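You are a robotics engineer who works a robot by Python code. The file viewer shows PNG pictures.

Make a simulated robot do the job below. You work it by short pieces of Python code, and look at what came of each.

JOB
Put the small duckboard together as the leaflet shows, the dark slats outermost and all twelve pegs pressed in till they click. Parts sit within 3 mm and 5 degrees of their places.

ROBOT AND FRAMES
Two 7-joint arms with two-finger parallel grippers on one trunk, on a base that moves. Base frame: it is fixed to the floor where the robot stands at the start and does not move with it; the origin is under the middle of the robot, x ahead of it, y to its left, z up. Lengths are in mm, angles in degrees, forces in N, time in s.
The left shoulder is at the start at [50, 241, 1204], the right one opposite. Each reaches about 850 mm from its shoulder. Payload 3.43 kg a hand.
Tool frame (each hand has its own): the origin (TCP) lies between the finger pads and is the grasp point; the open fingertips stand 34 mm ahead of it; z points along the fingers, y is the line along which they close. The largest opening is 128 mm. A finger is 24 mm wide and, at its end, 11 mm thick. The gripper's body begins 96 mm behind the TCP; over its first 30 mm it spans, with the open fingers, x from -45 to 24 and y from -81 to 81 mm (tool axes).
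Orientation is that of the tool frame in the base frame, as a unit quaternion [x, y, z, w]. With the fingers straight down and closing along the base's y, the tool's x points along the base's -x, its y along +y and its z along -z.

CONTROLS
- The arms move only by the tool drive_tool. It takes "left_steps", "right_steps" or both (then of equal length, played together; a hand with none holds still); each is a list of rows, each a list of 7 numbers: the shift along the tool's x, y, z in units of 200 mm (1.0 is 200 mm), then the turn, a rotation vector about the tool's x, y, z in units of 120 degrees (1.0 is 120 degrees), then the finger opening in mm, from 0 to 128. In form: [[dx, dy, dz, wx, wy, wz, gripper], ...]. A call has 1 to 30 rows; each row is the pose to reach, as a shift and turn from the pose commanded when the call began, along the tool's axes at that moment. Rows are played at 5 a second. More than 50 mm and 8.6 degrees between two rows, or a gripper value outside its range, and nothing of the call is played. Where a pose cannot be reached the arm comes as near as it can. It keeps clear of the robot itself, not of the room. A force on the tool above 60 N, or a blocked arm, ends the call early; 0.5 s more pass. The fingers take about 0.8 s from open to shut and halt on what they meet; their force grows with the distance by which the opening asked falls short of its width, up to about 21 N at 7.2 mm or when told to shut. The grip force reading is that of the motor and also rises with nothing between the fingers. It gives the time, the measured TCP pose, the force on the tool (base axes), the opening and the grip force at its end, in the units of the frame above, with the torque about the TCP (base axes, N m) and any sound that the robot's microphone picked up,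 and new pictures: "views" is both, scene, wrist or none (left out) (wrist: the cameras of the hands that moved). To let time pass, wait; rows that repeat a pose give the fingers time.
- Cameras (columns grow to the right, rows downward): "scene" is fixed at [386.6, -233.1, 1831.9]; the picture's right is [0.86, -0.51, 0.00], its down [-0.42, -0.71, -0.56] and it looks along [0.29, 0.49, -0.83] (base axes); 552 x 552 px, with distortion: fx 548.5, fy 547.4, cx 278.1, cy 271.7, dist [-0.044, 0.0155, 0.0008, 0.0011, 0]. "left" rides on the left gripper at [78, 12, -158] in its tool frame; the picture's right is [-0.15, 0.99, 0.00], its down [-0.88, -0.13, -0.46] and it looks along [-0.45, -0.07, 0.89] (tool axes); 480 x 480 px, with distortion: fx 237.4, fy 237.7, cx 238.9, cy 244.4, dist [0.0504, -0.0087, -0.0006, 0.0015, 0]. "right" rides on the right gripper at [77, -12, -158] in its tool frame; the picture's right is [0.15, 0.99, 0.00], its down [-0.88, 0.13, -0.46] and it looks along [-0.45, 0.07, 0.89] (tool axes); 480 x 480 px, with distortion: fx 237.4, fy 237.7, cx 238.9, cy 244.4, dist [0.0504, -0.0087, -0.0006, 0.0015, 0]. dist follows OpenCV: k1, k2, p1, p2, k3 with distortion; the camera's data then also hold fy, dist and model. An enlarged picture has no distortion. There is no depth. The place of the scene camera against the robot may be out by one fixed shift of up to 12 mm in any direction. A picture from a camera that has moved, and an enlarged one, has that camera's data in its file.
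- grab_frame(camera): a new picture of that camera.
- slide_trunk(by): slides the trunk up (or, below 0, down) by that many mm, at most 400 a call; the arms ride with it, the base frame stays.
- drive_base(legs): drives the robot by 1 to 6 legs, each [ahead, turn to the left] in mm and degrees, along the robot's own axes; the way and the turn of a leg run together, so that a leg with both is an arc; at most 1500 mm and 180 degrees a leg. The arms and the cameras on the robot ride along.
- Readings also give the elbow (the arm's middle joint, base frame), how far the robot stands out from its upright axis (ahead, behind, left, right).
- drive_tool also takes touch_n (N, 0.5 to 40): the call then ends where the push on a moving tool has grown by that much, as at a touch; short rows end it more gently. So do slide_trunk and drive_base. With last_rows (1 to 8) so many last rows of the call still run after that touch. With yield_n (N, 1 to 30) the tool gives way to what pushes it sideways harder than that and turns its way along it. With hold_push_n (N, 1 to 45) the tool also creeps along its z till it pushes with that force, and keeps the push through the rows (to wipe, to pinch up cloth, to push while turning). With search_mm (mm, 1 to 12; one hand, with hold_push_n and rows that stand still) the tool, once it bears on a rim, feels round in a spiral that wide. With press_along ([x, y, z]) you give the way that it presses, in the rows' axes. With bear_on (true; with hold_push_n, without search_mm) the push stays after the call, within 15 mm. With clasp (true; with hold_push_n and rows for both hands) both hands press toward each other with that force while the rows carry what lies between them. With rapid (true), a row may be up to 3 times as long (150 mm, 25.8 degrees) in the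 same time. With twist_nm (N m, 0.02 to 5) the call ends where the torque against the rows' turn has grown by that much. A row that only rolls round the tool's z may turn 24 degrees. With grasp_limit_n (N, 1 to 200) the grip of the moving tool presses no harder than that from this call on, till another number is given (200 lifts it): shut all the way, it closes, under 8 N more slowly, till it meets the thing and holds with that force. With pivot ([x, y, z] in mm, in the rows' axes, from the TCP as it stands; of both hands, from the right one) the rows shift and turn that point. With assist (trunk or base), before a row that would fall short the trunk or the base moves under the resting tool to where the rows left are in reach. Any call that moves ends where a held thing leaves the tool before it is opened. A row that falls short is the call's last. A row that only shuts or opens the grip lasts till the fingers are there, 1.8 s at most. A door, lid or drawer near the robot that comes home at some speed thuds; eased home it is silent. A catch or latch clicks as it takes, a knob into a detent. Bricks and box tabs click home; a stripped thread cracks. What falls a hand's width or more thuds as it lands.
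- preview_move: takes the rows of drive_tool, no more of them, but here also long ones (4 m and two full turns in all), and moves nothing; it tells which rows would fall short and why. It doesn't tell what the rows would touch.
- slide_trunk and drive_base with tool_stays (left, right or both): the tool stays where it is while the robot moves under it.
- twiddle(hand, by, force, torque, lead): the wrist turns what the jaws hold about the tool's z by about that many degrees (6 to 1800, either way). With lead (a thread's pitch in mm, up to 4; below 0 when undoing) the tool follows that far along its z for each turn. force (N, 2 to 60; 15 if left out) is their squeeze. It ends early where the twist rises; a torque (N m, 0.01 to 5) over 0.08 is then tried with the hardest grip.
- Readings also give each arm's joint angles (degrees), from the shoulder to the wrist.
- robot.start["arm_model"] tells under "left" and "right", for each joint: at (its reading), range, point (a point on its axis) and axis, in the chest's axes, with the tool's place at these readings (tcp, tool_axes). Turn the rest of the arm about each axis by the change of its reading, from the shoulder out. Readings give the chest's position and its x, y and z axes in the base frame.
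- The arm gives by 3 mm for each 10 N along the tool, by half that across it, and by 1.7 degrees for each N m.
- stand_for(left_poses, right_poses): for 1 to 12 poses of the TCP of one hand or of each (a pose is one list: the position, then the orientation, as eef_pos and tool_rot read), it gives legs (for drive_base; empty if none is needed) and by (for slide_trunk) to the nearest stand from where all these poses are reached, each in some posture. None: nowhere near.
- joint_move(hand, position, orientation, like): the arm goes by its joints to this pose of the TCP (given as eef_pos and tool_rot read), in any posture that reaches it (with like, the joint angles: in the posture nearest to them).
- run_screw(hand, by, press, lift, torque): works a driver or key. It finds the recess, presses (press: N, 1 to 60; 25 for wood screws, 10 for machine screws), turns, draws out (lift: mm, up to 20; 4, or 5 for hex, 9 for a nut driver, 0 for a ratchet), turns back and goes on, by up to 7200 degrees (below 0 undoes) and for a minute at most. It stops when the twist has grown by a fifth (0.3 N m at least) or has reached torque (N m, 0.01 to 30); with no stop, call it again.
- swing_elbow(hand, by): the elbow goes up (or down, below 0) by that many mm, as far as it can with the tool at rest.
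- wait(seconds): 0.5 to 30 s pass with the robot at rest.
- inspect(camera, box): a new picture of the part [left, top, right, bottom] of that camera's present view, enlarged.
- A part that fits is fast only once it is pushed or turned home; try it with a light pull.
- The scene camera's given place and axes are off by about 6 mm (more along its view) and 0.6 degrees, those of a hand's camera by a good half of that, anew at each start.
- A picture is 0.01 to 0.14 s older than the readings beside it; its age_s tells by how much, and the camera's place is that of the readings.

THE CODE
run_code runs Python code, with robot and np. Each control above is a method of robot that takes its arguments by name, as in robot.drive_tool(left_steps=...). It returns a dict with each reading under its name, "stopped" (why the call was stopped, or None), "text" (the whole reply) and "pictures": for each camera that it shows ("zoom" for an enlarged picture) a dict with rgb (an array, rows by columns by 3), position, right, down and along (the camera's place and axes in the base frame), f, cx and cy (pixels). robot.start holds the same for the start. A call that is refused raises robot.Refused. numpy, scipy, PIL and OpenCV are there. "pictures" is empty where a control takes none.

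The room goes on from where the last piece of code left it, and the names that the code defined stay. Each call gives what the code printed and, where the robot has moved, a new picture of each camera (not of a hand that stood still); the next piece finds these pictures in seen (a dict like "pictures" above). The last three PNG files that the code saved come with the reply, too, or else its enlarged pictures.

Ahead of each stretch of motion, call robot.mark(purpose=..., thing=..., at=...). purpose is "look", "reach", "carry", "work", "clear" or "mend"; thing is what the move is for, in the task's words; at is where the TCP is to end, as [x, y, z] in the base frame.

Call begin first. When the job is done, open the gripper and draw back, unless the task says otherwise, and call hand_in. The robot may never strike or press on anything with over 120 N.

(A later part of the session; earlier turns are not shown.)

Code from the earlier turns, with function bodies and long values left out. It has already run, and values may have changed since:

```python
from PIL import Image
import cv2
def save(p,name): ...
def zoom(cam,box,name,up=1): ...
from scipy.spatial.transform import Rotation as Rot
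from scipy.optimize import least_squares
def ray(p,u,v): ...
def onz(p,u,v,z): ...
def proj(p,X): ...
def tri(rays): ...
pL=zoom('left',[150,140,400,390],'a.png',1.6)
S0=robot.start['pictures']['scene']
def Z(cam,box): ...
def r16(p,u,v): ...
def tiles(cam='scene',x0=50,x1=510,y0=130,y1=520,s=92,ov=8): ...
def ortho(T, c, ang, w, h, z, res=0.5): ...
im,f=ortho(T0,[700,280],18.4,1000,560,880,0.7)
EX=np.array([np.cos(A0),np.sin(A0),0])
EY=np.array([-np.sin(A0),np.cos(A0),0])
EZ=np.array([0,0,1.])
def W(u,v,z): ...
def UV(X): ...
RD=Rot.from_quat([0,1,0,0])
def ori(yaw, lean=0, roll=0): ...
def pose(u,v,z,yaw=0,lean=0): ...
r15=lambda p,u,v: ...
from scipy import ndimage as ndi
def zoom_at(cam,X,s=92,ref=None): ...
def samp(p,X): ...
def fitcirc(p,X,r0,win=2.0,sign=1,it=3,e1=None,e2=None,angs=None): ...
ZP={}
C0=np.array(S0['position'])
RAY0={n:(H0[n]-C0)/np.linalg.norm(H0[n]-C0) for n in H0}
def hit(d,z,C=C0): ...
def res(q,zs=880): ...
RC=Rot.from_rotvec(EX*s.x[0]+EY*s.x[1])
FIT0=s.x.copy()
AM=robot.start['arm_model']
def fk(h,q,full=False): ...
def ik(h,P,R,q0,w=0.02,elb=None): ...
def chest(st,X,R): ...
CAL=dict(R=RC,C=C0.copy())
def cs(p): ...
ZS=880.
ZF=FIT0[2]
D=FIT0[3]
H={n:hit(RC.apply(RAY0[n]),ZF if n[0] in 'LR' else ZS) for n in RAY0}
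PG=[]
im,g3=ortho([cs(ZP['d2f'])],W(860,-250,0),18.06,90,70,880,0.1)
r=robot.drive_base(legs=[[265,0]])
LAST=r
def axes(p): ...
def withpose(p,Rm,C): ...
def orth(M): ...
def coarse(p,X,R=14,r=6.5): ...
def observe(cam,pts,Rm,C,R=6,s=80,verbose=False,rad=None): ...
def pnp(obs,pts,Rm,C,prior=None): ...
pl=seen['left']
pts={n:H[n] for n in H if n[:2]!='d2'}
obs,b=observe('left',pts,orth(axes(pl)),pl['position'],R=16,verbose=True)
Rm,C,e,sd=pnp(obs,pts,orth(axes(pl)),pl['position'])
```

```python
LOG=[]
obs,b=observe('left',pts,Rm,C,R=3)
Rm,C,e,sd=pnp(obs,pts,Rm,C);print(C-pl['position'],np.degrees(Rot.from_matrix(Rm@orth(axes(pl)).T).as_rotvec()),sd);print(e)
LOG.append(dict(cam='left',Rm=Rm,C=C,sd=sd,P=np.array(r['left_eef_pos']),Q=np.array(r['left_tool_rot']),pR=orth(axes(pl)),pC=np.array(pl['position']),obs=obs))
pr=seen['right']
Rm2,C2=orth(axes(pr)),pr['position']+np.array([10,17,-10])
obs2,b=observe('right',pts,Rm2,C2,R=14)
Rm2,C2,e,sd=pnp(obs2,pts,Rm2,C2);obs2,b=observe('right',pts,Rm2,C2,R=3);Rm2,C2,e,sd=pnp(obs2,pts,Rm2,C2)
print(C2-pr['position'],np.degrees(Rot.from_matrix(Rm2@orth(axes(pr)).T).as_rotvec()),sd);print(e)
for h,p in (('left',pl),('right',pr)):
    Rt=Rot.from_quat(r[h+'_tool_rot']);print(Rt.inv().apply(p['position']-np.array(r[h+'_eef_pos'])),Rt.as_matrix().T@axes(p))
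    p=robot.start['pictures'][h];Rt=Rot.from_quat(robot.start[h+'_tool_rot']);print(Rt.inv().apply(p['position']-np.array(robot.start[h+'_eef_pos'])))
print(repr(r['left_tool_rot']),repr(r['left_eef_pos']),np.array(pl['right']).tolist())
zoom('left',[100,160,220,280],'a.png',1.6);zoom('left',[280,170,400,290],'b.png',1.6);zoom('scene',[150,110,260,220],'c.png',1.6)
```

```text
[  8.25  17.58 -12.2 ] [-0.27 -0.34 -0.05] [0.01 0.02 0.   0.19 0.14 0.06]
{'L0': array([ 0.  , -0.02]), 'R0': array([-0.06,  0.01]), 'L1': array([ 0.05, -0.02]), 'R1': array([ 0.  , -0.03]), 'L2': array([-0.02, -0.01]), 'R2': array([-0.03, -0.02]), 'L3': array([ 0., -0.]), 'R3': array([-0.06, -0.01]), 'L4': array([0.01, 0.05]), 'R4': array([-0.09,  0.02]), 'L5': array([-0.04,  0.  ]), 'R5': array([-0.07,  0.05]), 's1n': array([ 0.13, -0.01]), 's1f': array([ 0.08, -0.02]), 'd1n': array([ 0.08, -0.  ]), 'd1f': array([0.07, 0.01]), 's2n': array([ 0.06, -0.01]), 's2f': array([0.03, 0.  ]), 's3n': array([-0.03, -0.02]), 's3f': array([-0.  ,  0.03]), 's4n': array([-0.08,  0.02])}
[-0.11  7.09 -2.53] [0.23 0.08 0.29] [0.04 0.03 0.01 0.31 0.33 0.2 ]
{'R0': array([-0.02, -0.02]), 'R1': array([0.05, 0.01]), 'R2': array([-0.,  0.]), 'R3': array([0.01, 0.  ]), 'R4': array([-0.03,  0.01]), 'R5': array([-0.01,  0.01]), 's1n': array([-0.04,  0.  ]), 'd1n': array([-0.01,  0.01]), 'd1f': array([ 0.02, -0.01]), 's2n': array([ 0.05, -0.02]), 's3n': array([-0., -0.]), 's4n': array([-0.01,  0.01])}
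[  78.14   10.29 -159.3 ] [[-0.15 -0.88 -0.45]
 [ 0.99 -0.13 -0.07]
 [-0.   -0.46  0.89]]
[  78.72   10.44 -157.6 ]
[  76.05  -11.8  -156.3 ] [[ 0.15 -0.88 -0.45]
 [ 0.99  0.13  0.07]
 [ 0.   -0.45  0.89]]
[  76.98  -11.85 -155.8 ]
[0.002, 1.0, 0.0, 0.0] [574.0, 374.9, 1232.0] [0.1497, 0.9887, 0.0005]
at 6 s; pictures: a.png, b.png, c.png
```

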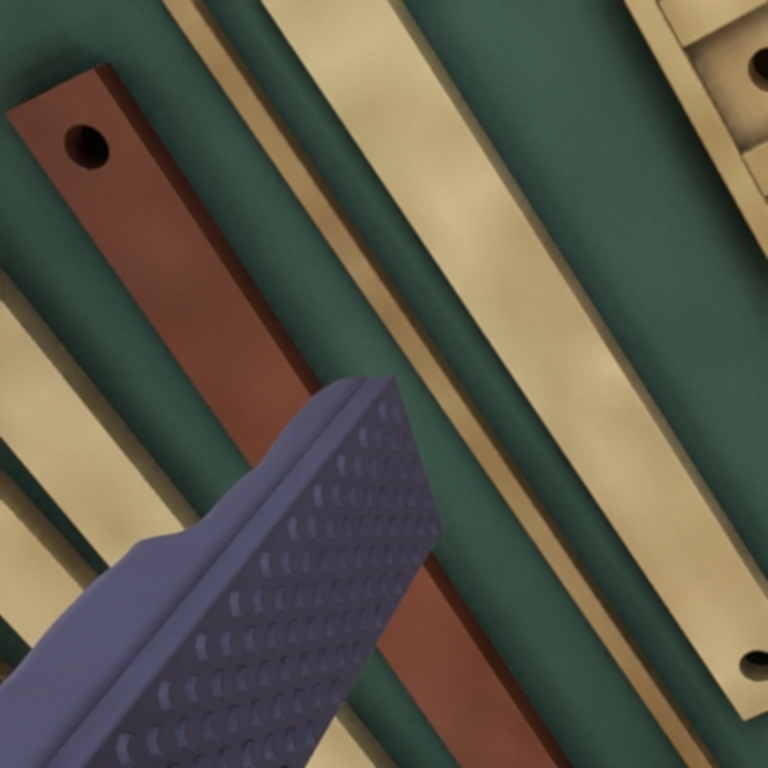

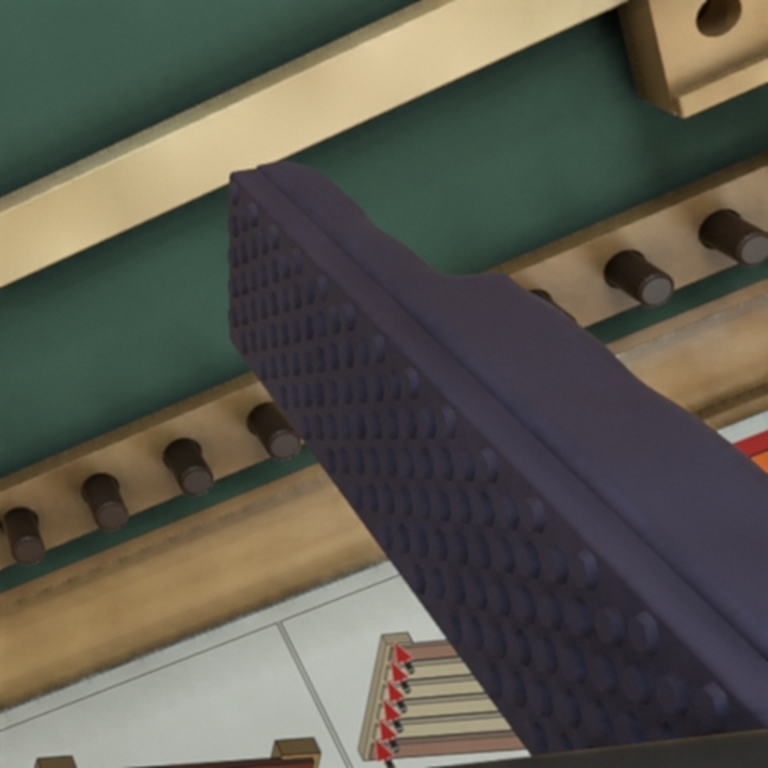

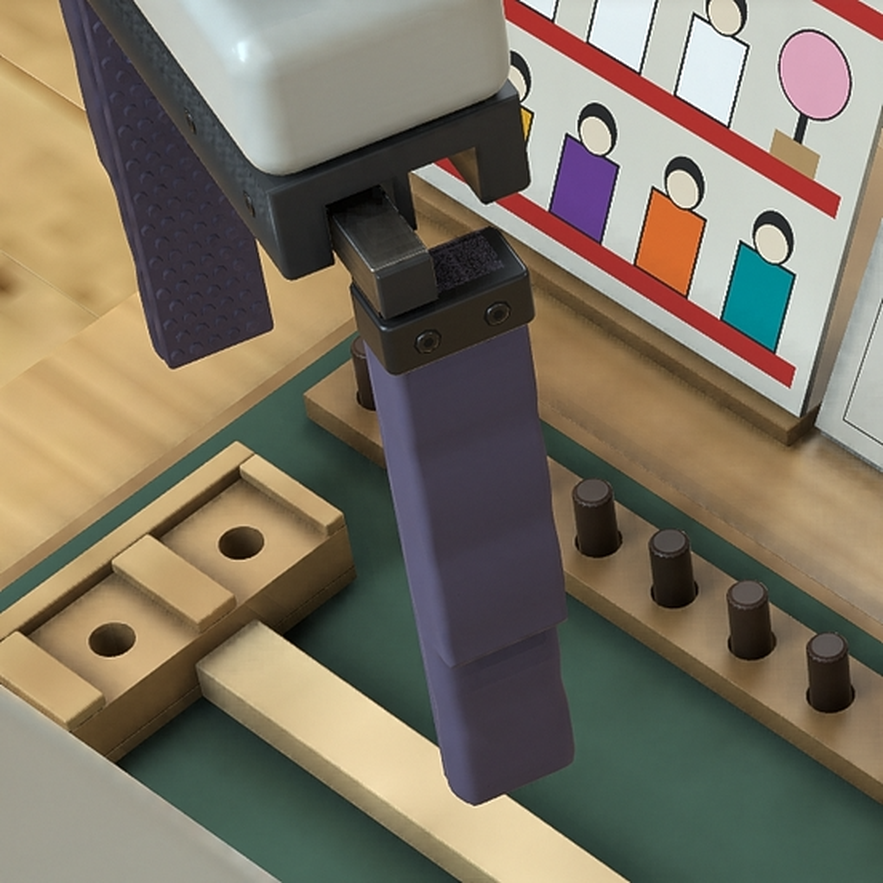

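```python
def grid(p,name,up=2,step=40,crop=None,marks=None):
    a=np.asarray(p['rgb']).astype('uint8');x0=y0=0
    if crop: x0,y0,x1,y1=crop;a=a[y0:y1,x0:x1]
    a=np.ascontiguousarray(np.clip(255*(cv2.resize(a,None,fx=up,fy=up,interpolation=cv2.INTER_CUBIC)/255.)**0.75,0,255).astype('uint8'))
    for m in (marks if marks is not None else []):
        c=(int(round((m[0]-x0+.5)*up-.5)),int(round((m[1]-y0+.5)*up-.5)));cv2.drawMarker(a,c,(255,0,0),cv2.MARKER_CROSS,9,1)
    Image.fromarray(a).save(name)
fa=Z('left',[125,190,205,270]);fb=Z('left',[280,170,360,250]);fs=Z('scene',[140,130,232,222])
grid(fa,'a.png');grid(fb,'b.png');grid(fs,'c.png')
```

```text
at 6 s; pictures: a.png, b.png, c.png
```

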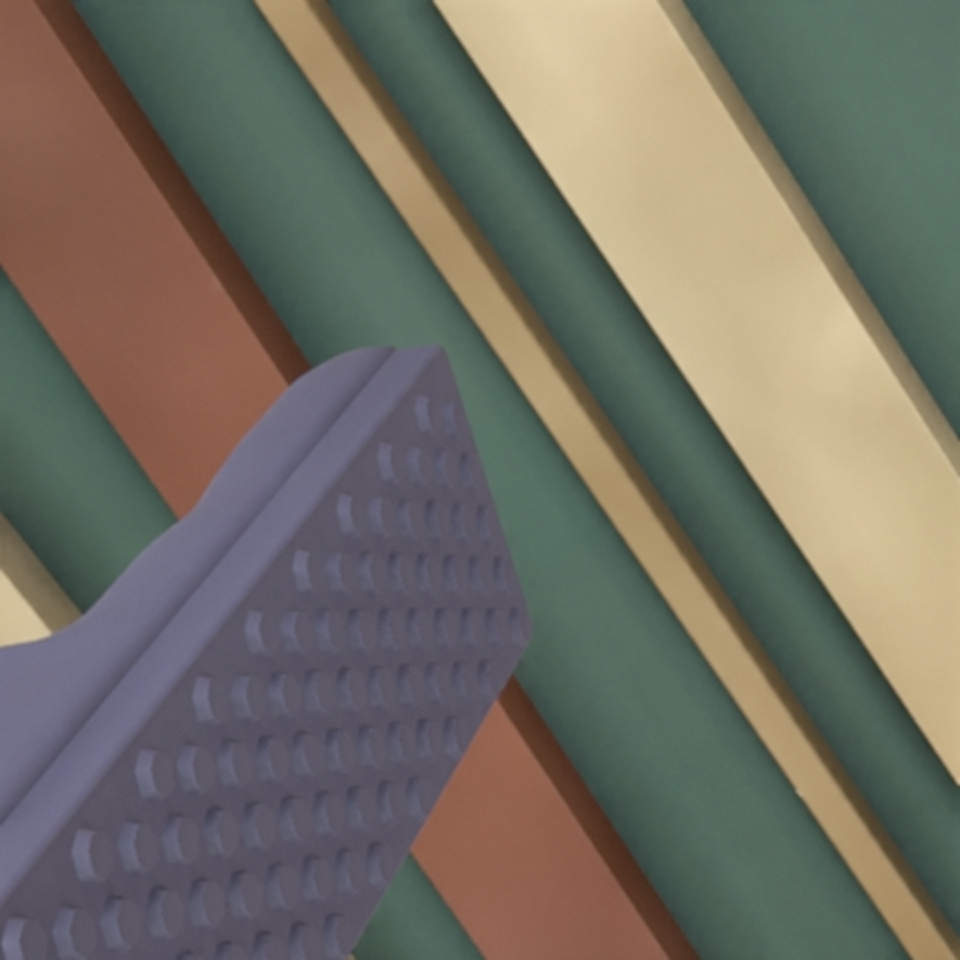

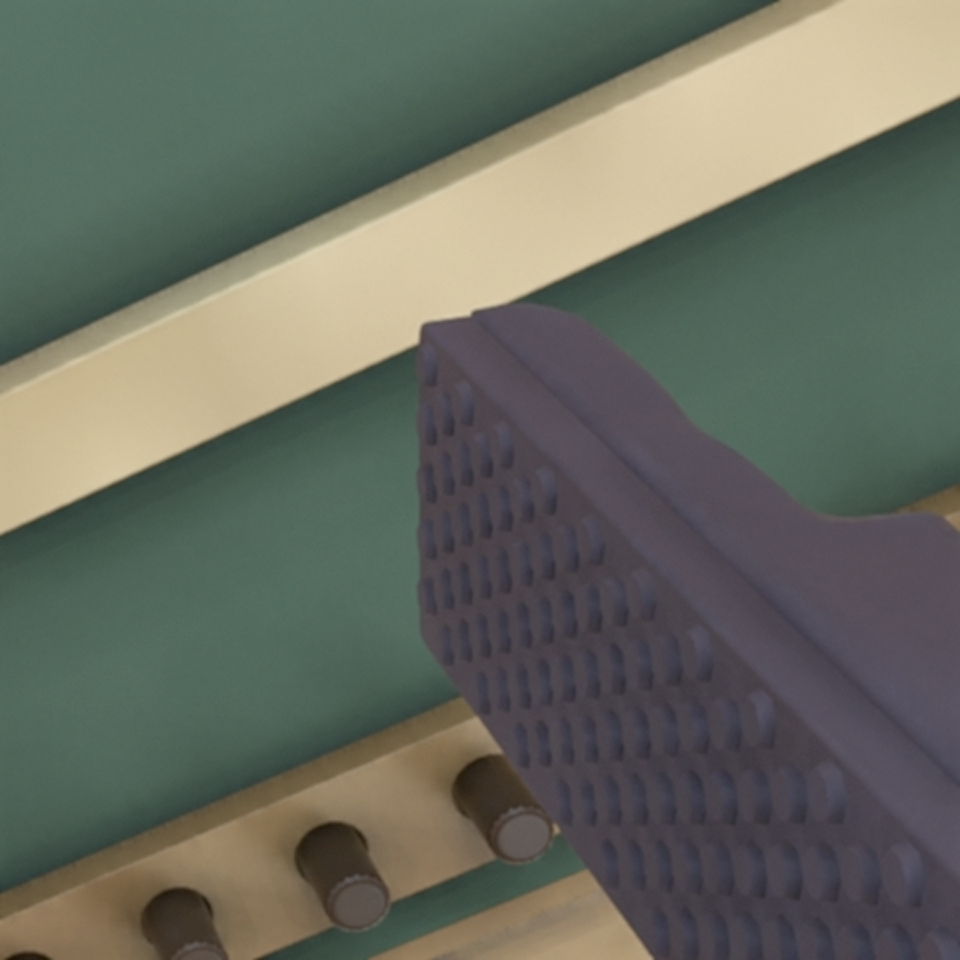

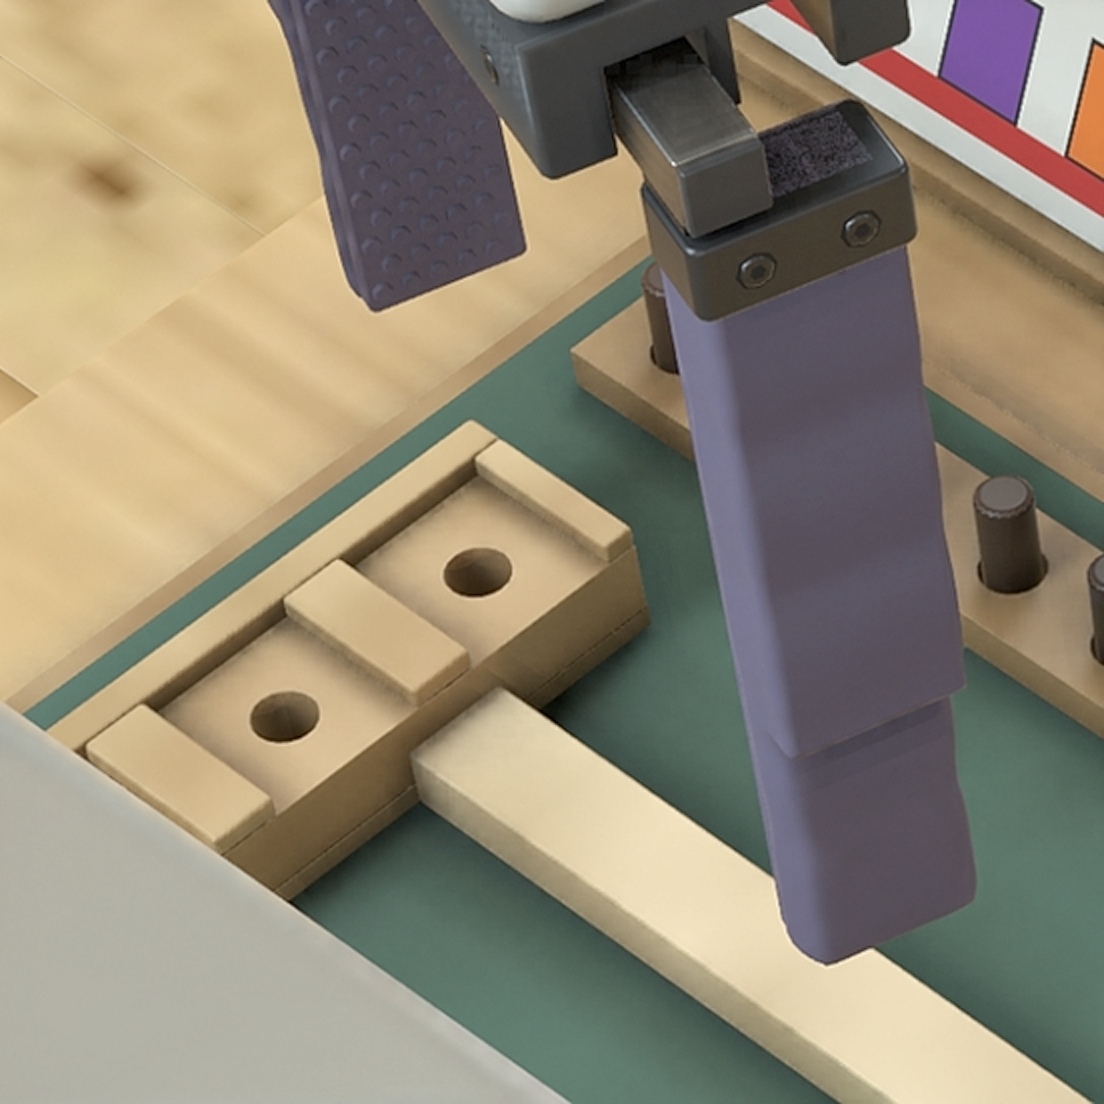

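```python
h2=lambda u,v:((u+.5)/2-.5,(v+.5)/2-.5)
Rm,C=LOG[0]['Rm'],LOG[0]['C']
A_=withpose(fa,Rm,C);B_=withpose(fb,Rm,C);S_=cs(fs)
X1,e1=tri([ray(B_,*h2(421,325)),ray(S_,*h2(374,312))]);X2,e2=tri([ray(B_,*h2(422,638)),ray(S_,*h2(527,252))])
print(X1,e1,X2,e2,np.linalg.norm(X1-X2),X2-X1)
zt=(X1[2]+X2[2])/2
X3=onz(A_,*h2(443,346),zt);X4=onz(A_,*h2(533,640),zt);print(X3,X4,X1-X3,X2-X4)
tip=(X1+X2+X3+X4)/4;print('tip S',tip,'tip base',np.array(r['left_eef_pos'])-[0,0,34], 'diff',tip-np.array(r['left_eef_pos'])+[0,0,34])
print('cam rel tip',C-tip)
print(np.degrees(np.arctan2(*( (X1-X3+X2-X4)[:2]*[-1,1]))))
```

```text
[ 570.92  457.04 1180.96] [np.float64(0.055572254731832735), np.float64(0.055572254731903414)] [ 594.93  456.99 1180.83] [np.float64(0.010989577459905683), np.float64(0.01098957745993744)] 24.014026203391904 [24.01 -0.05 -0.13]
[ 570.43  323.29 1180.9 ] [ 595.13  322.95 1180.9 ] [  0.49 133.75   0.07] [ -0.2  134.04  -0.07]
tip S [ 582.85  390.07 1180.9 ] tip base [ 574.   374.9 1198. ] diff [  8.85  15.17 -17.1 ]
cam rel tip [-78.7   13.01 198.2 ]
-0.062285271769640896
at 6 s; pictures: none, as the robot has not moved
```

```python
def onx(p,u,v,x):
    o,d=ray(p,u,v);return o+d*(x-o[0])/d[0]
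print(onx(A_,*h2(0,903),570.5),onx(B_,*h2(960,893),570.9),onx(A_,*h2(352,958),595),onx(B_,*h2(650,958),595))
# right hand for comparison
print(C2, r['right_eef_pos'])
TS=tip-np.array(r['left_eef_pos'])+[0,0,34]   # S = base + TS
def rows_for(P0,R0,poses):
    out=[]
    for P,R,g in poses:
        out.append([float(x) for x in list(R0.inv().apply(np.array(P)-P0)/200)+list(np.degrees((R0.inv()*R).as_rotvec())/120)+[g]])
    return out
PL,RL=np.array(r['left_eef_pos']),Rot.from_quat(r['left_tool_rot']);PR,RR=np.array(r['right_eef_pos']),Rot.from_quat(r['right_tool_rot'])
c1=(H['s1n']+H['s1f'])/2-TS;print('slat1 centre (base)',c1,UV(c1))
park=np.array([244+130,-400,1030.])
pv=robot.preview_move(left_steps=rows_for(PL,RL,[(c1+[0,0,110],ori(0),60)]),right_steps=rows_for(PR,RR,[(park,RR,128)]));print(pv['text'])
for P in ([130,-400,1030-1204],[150,-450,1000-1204],[200,-450,1000-1204],[100,-500,1000-1204]):
    print(P,ik('right',np.array(P),RR,np.array(AM['right']['at'])))
```

```text
[ 570.5   323.03 1257.26] [ 570.9   456.59 1267.46] [ 595.    323.12 1225.73] [ 595.    456.8  1230.01]
[ 473.39   -0.51 1358.47] [549.6, 3.9, 1204.7]
slat1 centre (base) [655.69 242.24 897.1 ] [698.63  22.88 897.1 ]
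right hand would fall short: row 1 (row 1: the arm would meet the robot's body; short by 291.0 mm and 0.0 degrees; the last pose is in reach with the trunk moved by -100.0 mm; with assist the robot looks for a place from which the rows are in reach)
[130, -400, -174] (array([ 110.63,  128.82,  -82.61,  144.  ,  -72.21,  115.  , -160.43]), np.float64(25.73375975359373), array([-118.31, -495.06,  -60.63]))
[150, -450, -204] (array([ 105.27,  132.27,  -88.82,  142.56,  -86.26,  105.75, -169.07]), np.float64(0.03468522193521112), array([-136.96, -483.97,  -50.63]))
[200, -450, -204] (array([ 100.79,  120.32,  -89.21,  137.36,  -86.21,  100.87, -162.41]), np.float64(0.029559274062524062), array([ -86.81, -518.8 ,  -25.81]))
[100, -500, -204] (array([ 107.05,  136.84,  -87.58,  139.36,  -90.  ,  113.05, -172.  ]), np.float64(34.209056645829676), array([-153.36, -467.73,  -61.5 ]))
at 6 s; pictures: scene
```

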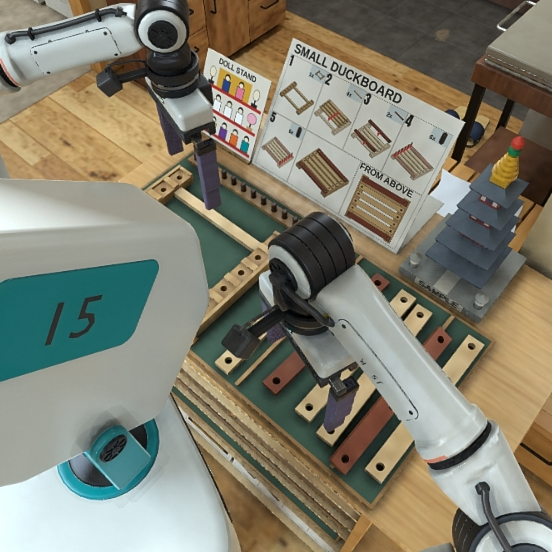

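```python
print(onx(B_,*h2(475,314),570.9),onx(B_,*h2(590,325),570.9),onx(B_,*h2(700,430),570.9),onx(B_,*h2(945,518),570.9))
park=np.array([244+230,-540,1080.]);Rpark=Rot.from_euler('z',-50,degrees=True)*RR
pv=robot.preview_move(left_steps=rows_for(PL,RL,[(c1+[0,0,110],ori(0),60)]),right_steps=rows_for(PR,RR,[(park,Rpark,128)]));print(pv['text'])
c4=(H['s4n']+H['s4f'])/2-TS
fc=lambda i:(H['L%d'%i]+H['R%d'%i])/2-TS
seq=[(c1+[0,0,110],ori(0),60),(c1+[0,0,26],ori(0),60),(fc(4)+[0,0,80],ori(-90),60),(c4+[0,0,80],ori(0),60),(c4+[0,0,26],ori(0),60),(fc(0)+[0,0,80],ori(-90),60),(fc(5)+[0,0,40],ori(-90),60)]
pv=robot.preview_move(left_steps=rows_for(PL,RL,seq),right_steps=rows_for(PR,RR,[(park,Rpark,128)]*len(seq)));print(pv['text'])
for P,R,g in seq:
    print(ik('left',P-[244.6,0,1204],R,np.array([70,60,-75,120,77,-92,20.])))
```

```text
[ 570.9   461.02 1180.15] [ 570.9   467.12 1185.99] [ 570.9   466.54 1208.37] [ 570.9   473.35 1226.88]
right hand would fall short: row 1 (row 1: joint 6 at its end (1 is at the shoulder); short by 187.0 mm and 16.0 degrees; another posture of the arm reaches the last pose; with assist the robot looks for a place from which the rows are in reach)
left hand would fall short: row 4, 5, 6 (row 4: joint 1, 2 at its end (1 is at the shoulder); short by 242.0 mm and 36.0 degrees; another posture of the arm reaches the last pose; with assist the robot looks for a place from which the rows are in reach)
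right hand would fall short: row 1, 2, 3, 4, 5, 6, 7 (row 1: joint 6 at its end (1 is at the shoulder); short by 187.0 mm and 16.0 degrees; another posture of the arm reaches the last pose; with assist the robot looks for a place from which the rows are in reach)
(array([  79.5 ,   54.44,  -69.74,  114.61,   89.27, -103.13,   77.4 ]), np.float64(0.009420290128079779), array([243.48, 482.39, -28.84]))
(array([ 68.39,  54.79, -72.37, 114.46,  78.69, -94.77,  75.68]), np.float64(0.008882512618853044), array([232.84, 483.41, -65.95]))
(array([ 74.29,  86.65, -69.92,  97.89,  89.7 , -94.47, -60.54]), np.float64(0.01563297316194552), array([ 87.32, 549.48,  -3.39]))
(array([ 84.55, -10.97, -75.11,  44.68,  74.82, -97.21,  72.38]), np.float64(0.032695143159268726), array([349.7 , 163.26, -23.44]))
(array([ 79.15, -11.15, -76.88,  43.69,  71.65, -92.56,  71.59]), np.float64(0.03367224350682436), array([345.77, 162.16, -52.08]))
(array([ 82.28, 124.09, -80.42, 139.3 ,  95.22, -88.79, -56.09]), np.float64(0.023002313443139934), array([-105.51,  508.9 ,   24.4 ]))
(array([ 71.81,  77.51, -71.45,  84.25,  86.07, -90.37, -65.52]), np.float64(0.018721137845134767), array([133.22, 539.68, -20.67]))
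at 6 s; pictures: scene
```

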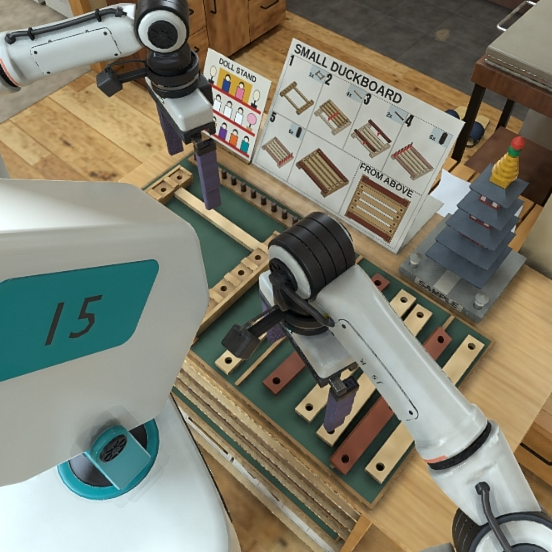

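```python
def obs_in(p,pts,Rm,C,R=6):
    q=withpose(p,Rm,C);out={}
    for n,X in pts.items():
        u,v=proj(q,X)[0]
        if not(10<u<470 and 10<v<470): continue
        r0=6.8 if n[0] in 'LR' else 7.25
        Y,c=coarse(q,X,R,r0-.3)
        try:Y,rr,e=fitcirc(q,Y,r0,win=2.5)
        except Exception: continue
        if c>0.3 and abs(rr-r0)<0.8 and e<0.3: d=Rm.T@(Y-C);out[n]=d/np.linalg.norm(d)
    return out
sub={n:H[n] for n in ['R0','R1','R2','R3','L0','L1','s1n','d1n']}
Ra,Ca=LOG[0]['Rm'],LOG[0]['C']+pL['position']-pl['position']+[-4,0,0]
for R_ in (10,3):
    o=obs_in(pL,sub,Ra,Ca,R_);Ra,Ca,e,sd=pnp(o,sub,Ra,Ca,prior=(0.2,30))
print(e,sd);print(LOG[0]['C']-Ca,pl['position']-pL['position'],np.degrees(Rot.from_matrix(Ra@LOG[0]['Rm'].T).as_rotvec()))
for via in ([330,-250,1150],[380,-250,1120]):
  for pk,yw in (([300,-520,1060],-40),([250,-560,1040],-50),([230,-560,1000],-50)):
    pv=robot.preview_move(right_steps=rows_for(PR,RR,[(np.array(via)+[244,0,0],Rot.from_euler('z',yw/2,degrees=True)*RR,128),(np.array(pk)+[244,0,0],Rot.from_euler('z',yw,degrees=True)*RR,128)]));print(via,pk,pv['text'])
```

```text
{'R0': array([-0.01,  0.02]), 'R1': array([0.02, 0.03]), 'R2': array([0.01, 0.08]), 'R3': array([-0.08, -0.03]), 'L0': array([0.03, 0.02]), 'L1': array([-0.02, -0.07]), 's1n': array([ 0.04, -0.05])} [0.09 0.08 0.04 0.68 0.97 0.39]
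[254.63   0.95   0.54] [245.9  -2.3   1.1] [ 0.22 -0.16  0.25]
[330, -250, 1150] [300, -520, 1060] every row is in reach
[330, -250, 1150] [250, -560, 1040] every row is in reach
[330, -250, 1150] [230, -560, 1000] every row is in reach
[380, -250, 1120] [300, -520, 1060] every row is in reach
[380, -250, 1120] [250, -560, 1040] every row is in reach
[380, -250, 1120] [230, -560, 1000] every row is in reach
at 6 s; pictures: scene
```

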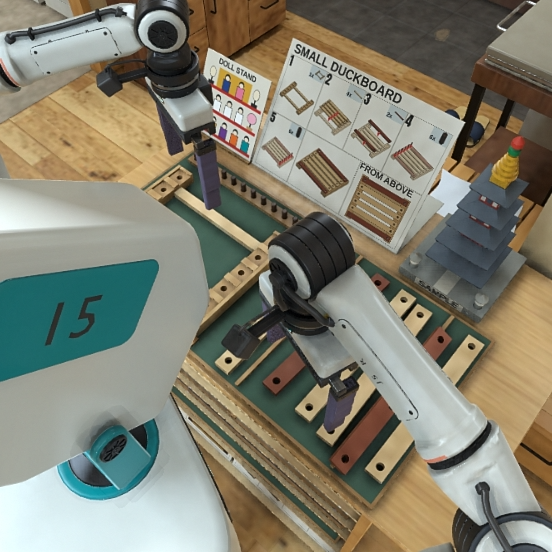

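```python
RAD=dict(f=6.8,s=7.25)
def remap(k,psi,src,dst):
    """apply X -> dst+Rz(psi)(X-src)/k to the whole map"""
    global D,ZS,ZF,KS
    Rz=Rot.from_euler('z',psi,degrees=True);T=lambda X:dst+Rz.apply(np.asarray(X)-src)/k
    for n in H:H[n]=T(H[n])
    for i in range(12):PEG[i]=T(PEG[i])
    CAL['C']=T(CAL['C']);CAL['R']=Rz*CAL['R']
    for l in LOG:l['C']=T(l['C']);l['Rm']=Rz.as_matrix()@l['Rm']
    D/=k;ZS=H['s1n'][2];ZF=H['L0'][2];KS/=k
    for n in RAD:RAD[n]/=k
KS=1.;PEG=[hit(d,900) for d,_ in PG]
tipB=np.array(r['left_eef_pos'])-[0,0,34]
remap(1.03,-0.15,tip,tipB)
print(D,ZS,ZF,CAL['C'],RAD)
# hand-eye: tool in camera axes
Rt=Rot.from_euler('z',-0.21,degrees=True)*RD
HE=dict(R=LOG[0]['Rm'].T@Rt.as_matrix(),t=LOG[0]['Rm'].T@(tipB+[0,0,34]-LOG[0]['C']))
print('cam in tool',-HE['R'].T@HE['t'])
def observe(cam,pts,Rm,C,R=4,s=80,verbose=False,rad=None):
    base=withpose(robot.grab_frame(camera=cam)['pictures'][cam],Rm,C);out={}
    for n,X in pts.items():
        if (X-C)@Rm[:,2]<20: continue
        w=Rm.T@(X-C)
        if np.abs(w[:2]/w[2]).max()>1.1: continue
        u,v=proj(base,X)[0]
        if not(4<u<476 and 4<v<476): continue
        p=withpose(zoom_at(cam,X,s,base),Rm,C)
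        r0=(rad or {}).get(n,RAD['f'] if n[0] in 'LR' else RAD['s'])
        Y,c=coarse(p,X,R,r0-.3)
        try: Y,rr,e=fitcirc(p,Y,r0,win=2.0)
        except Exception as ex: continue
        ok=c>0.3 and abs(rr-r0)<0.35 and e<0.1
        if verbose: print(n,UV(Y-X)[:2],round(rr,2),round(e,2),round(c,2),ok)
        if ok: d=Rm.T@(Y-C);out[n]=d/np.linalg.norm(d)
    return out,base
CMD={'left':[PL.copy(),RL],'right':[PR.copy(),RR]}
from scipy.interpolate import CubicSpline
def path(P0,R0,way,step=40,rstep=7.5,smooth=True,minrows=1):
    """way: list of (P,R,g); returns dense poses through them, with rounded corners and eased ends"""
    Ps=[P0]+[np.array(w[0],float) for w in way];rv=[np.zeros(3)]+[(R0.inv()*w[1]).as_rotvec() for w in way]
    g=[GR['g']]+[w[2] for w in way]
    Y=np.c_[np.array(Ps),np.degrees(np.array(rv)),g]
    seg=np.maximum(np.linalg.norm(np.diff(Y[:,:3],axis=0),axis=1)/step,np.linalg.norm(np.diff(Y[:,3:6],axis=0),axis=1)/rstep)+1e-3
    t=np.r_[0,np.cumsum(seg)];n=max(minrows,int(np.ceil(t[-1])))
    tt=np.linspace(0,t[-1],n+1)[1:]
    Q=np.stack([np.interp(tt,t,Y[:,k]) for k in range(7)],1)
    return [(q[:3],R0*Rot.from_rotvec(np.radians(q[3:6])),q[6]) for q in Q]
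GR={'g':128.}
def show(r,h='left'):
    keep=[l for l in r['text'].split('\n') if not l.startswith(('right_' if h=='left' else 'left_','chest axes','stands out','trunk travel','robot x'))]
    print('\n'.join(keep))
def drive(poses,h='left',**kw):
    global LAST
    P0,R0=CMD[h]
    r=robot.drive_tool(**{h+'_steps':rows_for(P0,R0,poses)},**kw);LAST=r
    if r['stopped'] or 'commanded pose is now' in r['text']: CMD[h]=[np.array(r[h+'_eef_pos']),Rot.from_quat(r[h+'_tool_rot'])]
    else: CMD[h]=[np.array(poses[-1][0],float),poses[-1][1]]
    if h=='left':GR['g']=poses[-1][2]
    show(r,h);return r
park=np.array([244+250,-560,1040.]);Rz_=lambda a:Rot.from_euler('z',a,degrees=True)
robot.mark(purpose='clear',thing='right hand, out of the way of the slats',at=list(park))
r=drive(path(PR,RR,[(np.array([244+335,-130,1180]),Rz_(-11)*RR,128),(np.array([244+335,-270,1140]),Rz_(-24)*RR,128),(np.array([244+305,-420,1090]),Rz_(-37)*RR,128),(park,Rz_(-50)*RR,128)],step=45),h='right')
```

```text
292.0660397043211 905.8662763909259 916.3745724752202 [ 381.88 -229.62 1830.04] {'f': 6.601941747572815, 's': 7.038834951456311}
cam in tool [  76.42   12.55 -158.43]
t: 9.5
right_eef_pos: [493.2, -563.7, 1039.3]
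right_tool_rot: [0.421, 0.907, 0.001, -0.001]
right_force: [1.2, 0.2, -0.1]
right_ft_torque: [0.0, -0.01, 0.0]
right_width: 127.8
right_grasp_force: 0.0
right_joint angles: [95.1, 110.5, -79.6, 109.3, -86.4, 105.0, -131.1]
right_elbow: [203.4, -538.6, 1197.2]
right joints allow a turn about the tool's z of: [300.0, -40.0]
chest position: [245.6, -0.0, 1201.7]
stops so far: 1
at 10 s; pictures: scene, right
```

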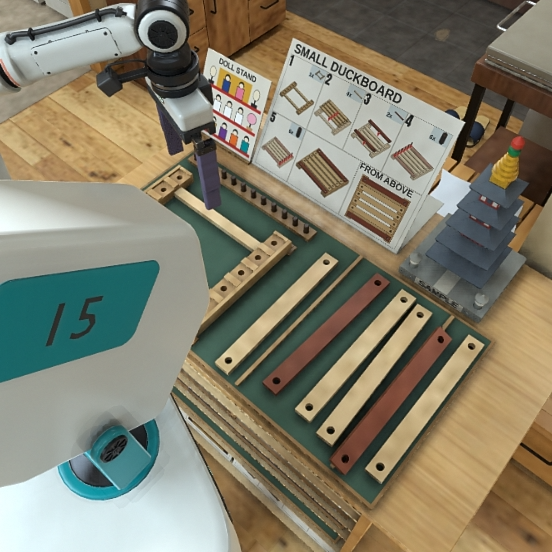

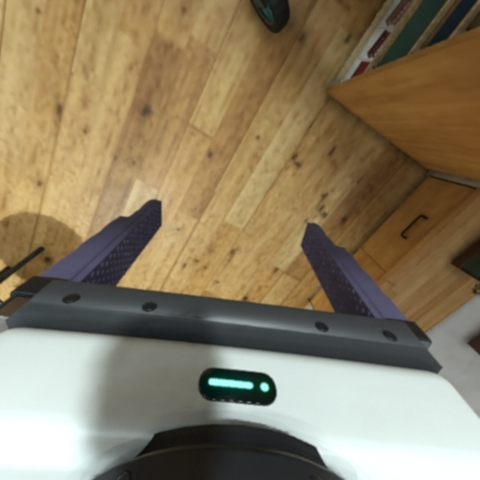

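```python
def yawR(a): return Rz_(a)*RD      # a: base yaw of the tool's -x
def slat(n):
    a,b=H[n+'n'],H[n+'f'];d=(b-a)/np.linalg.norm(b-a);return (a+b)/2,d,np.degrees(np.arctan2(d[1],d[0]))
OFF=30.
c,d,a=slat('s1');G=c-d*OFF;P=G+[0,0,34+75];R=yawR(a);print(P,a)
q,e,el=ik('left',P-[245,0,1202],R,np.array([70,60,-75,120,77,-92,70.]));print(q,e,el)
robot.mark(purpose='reach',thing='first light slat',at=list(G+[0,0,25]))
r=robot.joint_move(hand='left',position=[float(x) for x in P],orientation=[float(x) for x in R.as_quat()],like=[float(x) for x in q]);LAST=r;show(r)
CMD['left']=[P.copy(),R]
```

```text
[ 624.52  236.4  1014.87] 18.445840220229574
[  80.5    56.62  -69.    121.47   92.35 -103.82   82.62] 0.0036820355318772998 [234.74 489.7  -23.66]
t: 12.5
left_eef_pos: [624.3, 237.6, 1015.9]
left_tool_rot: [-0.162, 0.987, 0.003, -0.002]
left_force: [0.5, 0.4, -0.4]
left_ft_torque: [0.04, 0.03, -0.01]
left_width: 128.2
left_grasp_force: 0.1
left_joint angles: [78.9, 56.3, -66.8, 121.4, 92.1, -105.3, 82.9]
left_elbow: [481.4, 485.5, 1172.8]
chest position: [245.3, -0.2, 1200.8]
stops so far: 1
at 12 s; pictures: scene, left
```

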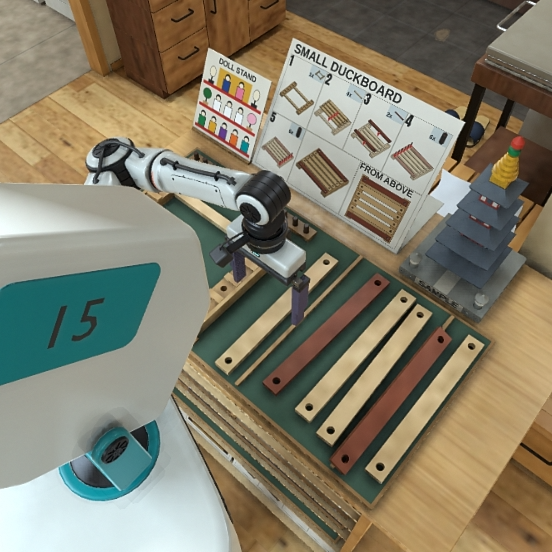

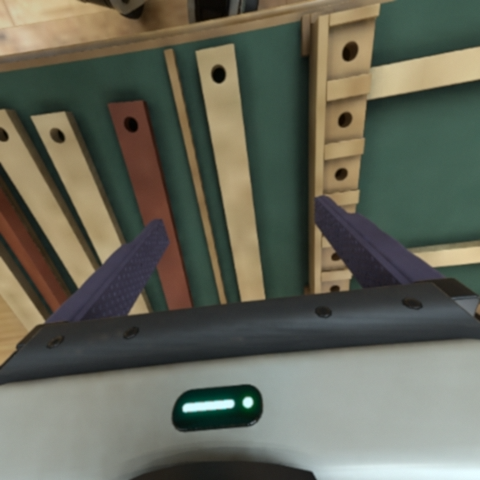

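```python
def cam_from_tool(P,R):
    Rm=R.as_matrix()@HE['R'].T;return Rm,P-Rm@HE['t']
def tool_from_cam(Rm,C): return C+Rm@HE['t'],Rot.from_matrix(Rm@HE['R'])
GONE={'d2'}
def marks(): return {n:H[n] for n in H if n[:2] not in GONE}
def locate(pts=None,prior=(0.3,5),R=5,guess=None,verbose=False,rad=None,log=True):
    pts=pts or marks()
    Rm,C=cam_from_tool(*(guess or CMD['left']))
    R0,C0_=Rm,C
    obs,b=observe('left',pts,Rm,C,R=R,verbose=verbose,rad=rad)
    Rm,C,e,sd=pnp(obs,pts,R0,C0_,prior=prior)
    P,Rt=tool_from_cam(Rm,C)
    Pc,Rc=CMD['left'];Pm,Rq=np.array(LAST['left_eef_pos']),Rot.from_quat(LAST['left_tool_rot'])
    print('n',len(obs),list(obs),'maxres %.2f'%max([np.abs(v).max() for v in e.values()]+[0]),'sd',sd)
    print(' vis-cmd uvz',UV(P-Pc),'rot',UV(np.degrees((Rt*Rc.inv()).as_rotvec())),'| vis-read',UV(P-Pm),UV(np.degrees((Rt*Rq.inv()).as_rotvec())))
    if log:LOG.append(dict(cam='left',Rm=Rm,C=C,sd=sd,P=Pm,Q=Rq.as_quat(),Pc=Pc.copy(),Rc=Rc,obs=obs))
    return P,Rt,Rm,C
Pv,Rv,Rm,C=locate(verbose=True)
```

```text
R0 [ 2.26 -1.79] 6.64 0.0 1.38 True
R1 [ 2.03 -1.88] 6.63 0.0 1.36 True
R2 [ 1.98 -1.82] 6.63 0.01 1.42 True
R3 [-0.37  4.79] 5.23 0.32 0.09 False
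R4 [ 2.38 -1.78] 6.63 0.05 0.74 True
R5 [ 2.83 -1.71] 6.73 0.02 0.82 True
s1n [ 1.76 -1.65] 7.0 0.05 1.85 True
s1f [-5.02 -1.9 ] 6.78 0.37 0.01 False
d1n [ 1.54 -1.63] 7.03 0.05 1.49 True
d1f [-3.83 -4.19] 7.37 0.42 0.0 False
s2n [ 1.38 -1.59] 7.04 0.05 1.2 True
s2f [-4.58 -1.6 ] 6.81 0.36 -0.0 False
s3f [1.56 4.72] 7.39 0.48 0.16 False
s4f [-2.56 -3.6 ] 7.21 0.38 0.17 False
n 8 ['R0', 'R1', 'R2', 'R4', 'R5', 's1n', 'd1n', 's2n'] maxres 0.21 sd [0.03 0.04 0.01 0.21 0.18 0.06]
 vis-cmd uvz [-1.08  1.67 -0.25] rot [0.1  0.38 0.14] | vis-read [-1.25  0.47 -1.28] [-0.27  0.21 -0.05]
at 12 s; pictures: 213_zoom.png, 214_zoom.png, 215_zoom.png
```

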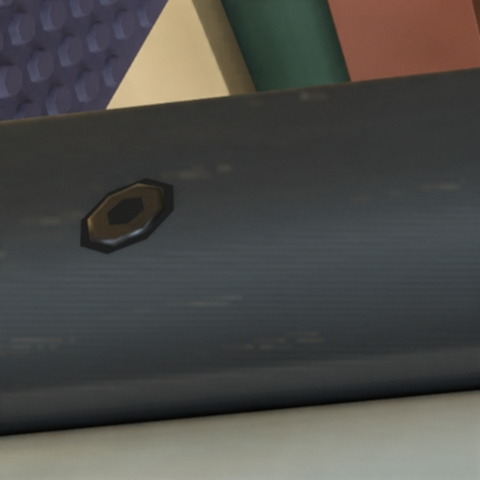

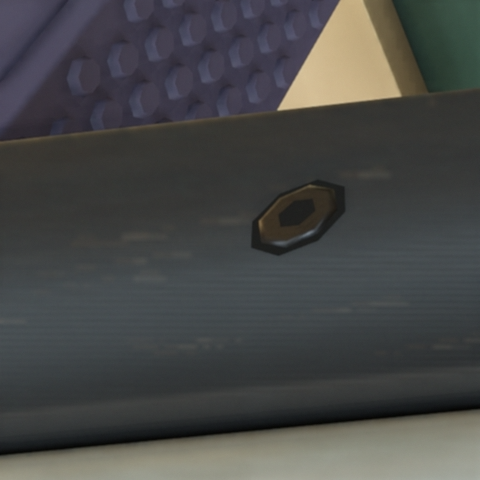

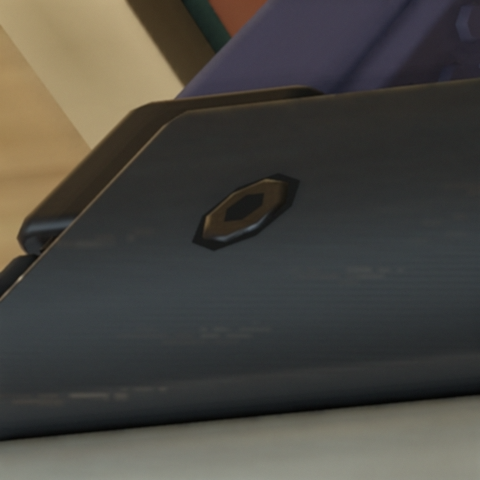

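```python
def bias(Pv,Rv): return Pv-CMD['left'][0],Rv*CMD['left'][1].inv()
bP,bR=bias(Pv,Rv)
def tocmd(P,R,bP,bR): return np.array(P)-bP,bR.inv()*R
DEPTH=8.5
P1,R1=tocmd(G+[0,0,34-DEPTH],yawR(a),bP,bR)
P0,R0=CMD['left']
poses=[]
for i,hh in enumerate([70,50,34,21,11,4,0]):
    w=min(1,(i+1)/3);poses.append((np.r_[P0[:2]+(P1[:2]-P0[:2])*w,P1[2]+hh],R0*Rot.from_rotvec((R0.inv()*R1).as_rotvec()*w),46))
poses+=[(P1,R1,20)]
r=drive(poses)
Pv,Rv,Rm,C=locate(verbose=False,guess=(G+[0,0,34-DEPTH],yawR(a)),pts={n:X for n,X in marks().items() if n[:2]!='s1'})
print('tool vs grasp pt',UV(Pv-G))
zoom('left',[160,0,320,160],'a.png',1.5);zoom('left',[160,160,320,320],'b.png',1.5)
```

```text
t: 14.8
left_eef_pos: [626.4, 235.3, 931.5]
left_tool_rot: [-0.158, 0.987, -0.001, 0.002]
left_force: [-0.1, 1.1, 0.9]
left_ft_torque: [0.03, -0.02, 0.02]
left_width: 33.1
left_grasp_force: 21.4
left_joint angles: [69.9, 57.6, -73.5, 122.0, 80.4, -94.8, 80.8]
left_elbow: [470.4, 494.3, 1144.7]
left joints allow a turn about the tool's z of: [250.0, -90.0]
chest position: [245.3, -0.4, 1202.5]
stops so far: 1
n 5 ['R0', 'R1', 'R2', 'R3', 'd1n'] maxres 0.09 sd [0.03 0.03 0.01 0.12 0.12 0.03]
 vis-cmd uvz [-1.35  0.41 -0.36] rot [ 0.04  0.19 -0.14] | vis-read [-1.71  0.38 -0.25] [ 0.08  0.02 -0.03]
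tool vs grasp pt [-0.27 -1.26 25.39]
at 15 s; pictures: scene, left, a.png, b.png
```

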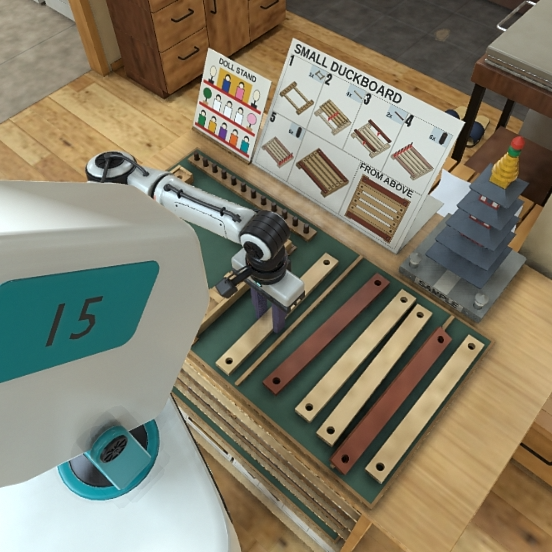

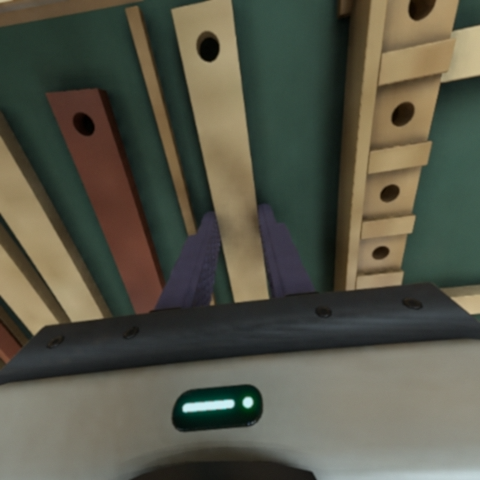

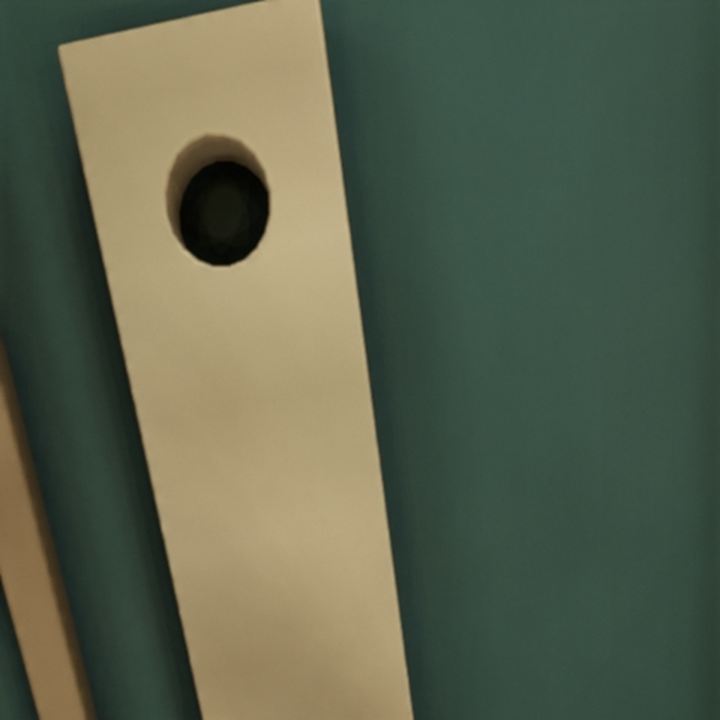

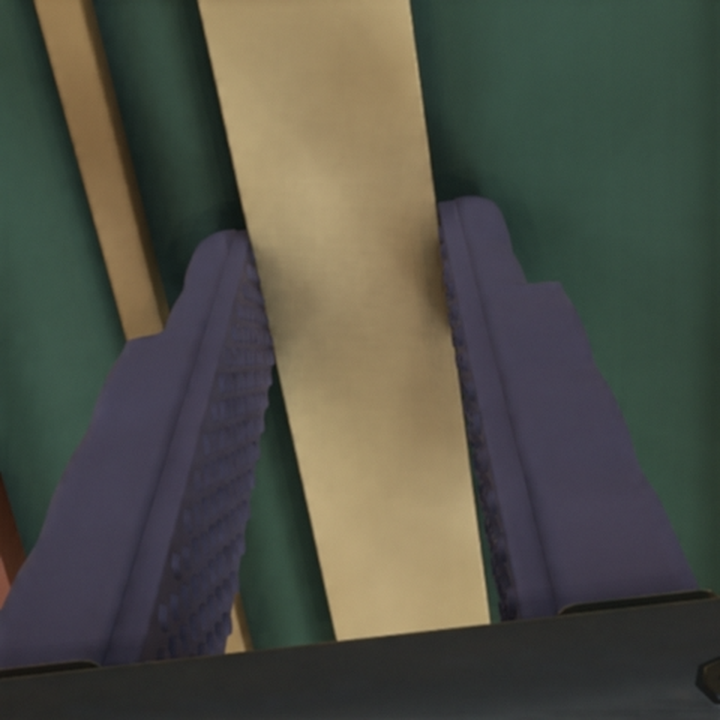

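```python
SL=dict(w=16.85,end=19.0,r=7.03)
def slat_frame(near,far):
    x=(far-near)/np.linalg.norm(far-near);y=np.cross(EZ,x);y/=np.linalg.norm(y);return np.stack([x,y,np.cross(x,y)],1)
def edge_pts(p,X,N,win=1.2,sign=0):
    rr=np.arange(-win,win+.001,0.03)
    I=samp(p,X[:,None,:]+N[:,None,:]*rr[None,:,None])
    Gd=ndi.gaussian_filter1d(I,4,axis=1,order=1,mode='nearest');Gm=np.linalg.norm(Gd,axis=2)
    j=Gm.argmax(1);ok=(j>2)&(j<len(rr)-3)&(Gm.max(1)>0.5)
    uv=proj(p,X);n=p['rgb'].shape[0];ok&=(uv>6).all(1)&(uv<n-6).all(1)
    return (X+N*rr[j][:,None])[ok],ok
def held(o,M,Rm,C,free=False,win=1.5,xs=None,rollsd=0.3,pitchsd=1.0,zsd=1.0):
    """o,M: guess of near-hole centre (top face) and slat axes in world; camera pose Rm,C. returns refined o,M"""
    base=withpose(robot.grab_frame(camera='left')['pictures']['left'],Rm,C)
    zs=[(x0,withpose(zoom_at('left',o+M[:,0]*x0,96,base),Rm,C)) for x0 in (0,40,80,160)]
    o0,M0=o.copy(),M.copy();w,end,rad=SL['w'],SL['end'],SL['r']
    for it,wn in enumerate((win,0.7,0.5)):
        E=[]
        for x0,p in zs:
            x=np.arange(x0-20,x0+20,1.5) if x0<150 else np.arange(140,200,1.5);x=x[x>-16]
            for sg in (1,-1):
                X=o+M[:,0]*x[:,None]+M[:,1]*sg*w;Y,_=edge_pts(p,X,np.tile(M[:,1],(len(x),1)),wn);E+=[(0,sg,y-C) for y in Y]
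        p=zs[0][1];th=np.radians(np.arange(0,360,6));N=np.cos(th)[:,None]*M[:,0]+np.sin(th)[:,None]*M[:,1]
        Y,_=edge_pts(p,o+N*rad,N,wn);E+=[(1,0,y-C) for y in Y]
        y=np.arange(-14,14.1,1.5);Y,_=edge_pts(p,o-M[:,0]*end+M[:,1]*y[:,None],np.tile(M[:,0],(len(y),1)),wn);E+=[(2,0,y-C) for y in Y]
        ty=np.array([e[0] for e in E]);sg=np.array([e[1] for e in E]);Dd=np.array([e[2] for e in E])
        def rs(x):
            Mx=M0@Rot.from_rotvec(x[3:6]).as_matrix();ox=o0+M0@x[:3]
            w_,e_,r_=(x[6:9]+[SL['w'],SL['end'],SL['r']]) if free else (w,end,rad)
            t=((ox-C)@Mx[:,2])/(Dd@Mx[:,2]);L=(C+Dd*t[:,None]-ox)@Mx
            e=np.where(ty==0,L[:,1]*sg-w_,np.where(ty==1,np.hypot(L[:,0],L[:,1])-r_,L[:,0]+e_))
            return np.r_[e,0.1*np.degrees(x[3])/rollsd,0.1*np.degrees(x[4])/pitchsd,0.1*x[2]/zsd]
        s_=least_squares(rs,np.zeros(9 if free else 6) if it==0 else s_.x,loss='cauchy',f_scale=0.1,x_scale=([1]*3+[.01]*3+[1]*3)[:9 if free else 6])
        x=s_.x;M=M0@Rot.from_rotvec(x[3:6]).as_matrix();o=o0+M0@x[:3]
        if free: w,end,rad=x[6:9]+[SL['w'],SL['end'],SL['r']]
    print('held: shift',x[:3],'rot',np.degrees(x[3:6]),'n',np.bincount(ty),'mad %.3f'%np.median(np.abs(s_.fun)),(w,end,rad) if free else '')
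    return o,M,(w,end,rad)
def scene_hole(X,r0=None,R=3):
    p=cs(zoom_at('scene',X,92,cs(S0)));r0=r0 or RAD['s']
    Y,c=coarse(p,X,R,r0-.3);Y,rr,e=fitcirc(p,Y,r0,win=2.0);return Y,rr,e,c
n_=scene_hole(H['s1n']);f_=scene_hole(H['s1f']);print(UV(n_[0]-H['s1n']),n_[1:],UV(f_[0]-H['s1f']),f_[1:])
o,M,dims=held(n_[0],slat_frame(n_[0],f_[0]),Rm,C,free=True,rollsd=0.001,pitchsd=0.001,zsd=0.001)
SL.update(w=dims[0],end=dims[1],r=dims[2])
o2,M2,_=held(o,M,Rm,C)
IH=dict(o=Rv.inv().apply(o-Pv),M=Rv.as_matrix().T@M);print(IH)
save(seen['left'],'a.png')
```

```text
[ 0.05 -1.49  0.  ] (np.float64(7.056878172988511), np.float64(0.044260707282153255), np.float64(1.70277295949102)) [ 0.06 -0.71  0.  ] (np.float64(7.069650825095822), np.float64(0.04927525944556033), np.float64(1.4704113941001113))
held: shift [-0.08 -0.13  0.  ] rot [ 0.   -0.    0.03] n [234  60  14] mad 0.010 (np.float64(16.98839663553663), np.float64(18.813045170184317), np.float64(7.028632787588804))
held: shift [-0.02  0.   -0.03] rot [ 0.09 -0.05  0.  ] n [234  60  15] mad 0.011 
{'o': array([115.89,  -0.9 ,  25.01]), 'M': array([[-1.  ,  0.01, -0.  ],
       [ 0.01,  1.  , -0.  ],
       [ 0.  , -0.  , -1.  ]])}
at 15 s; pictures: a.png
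```

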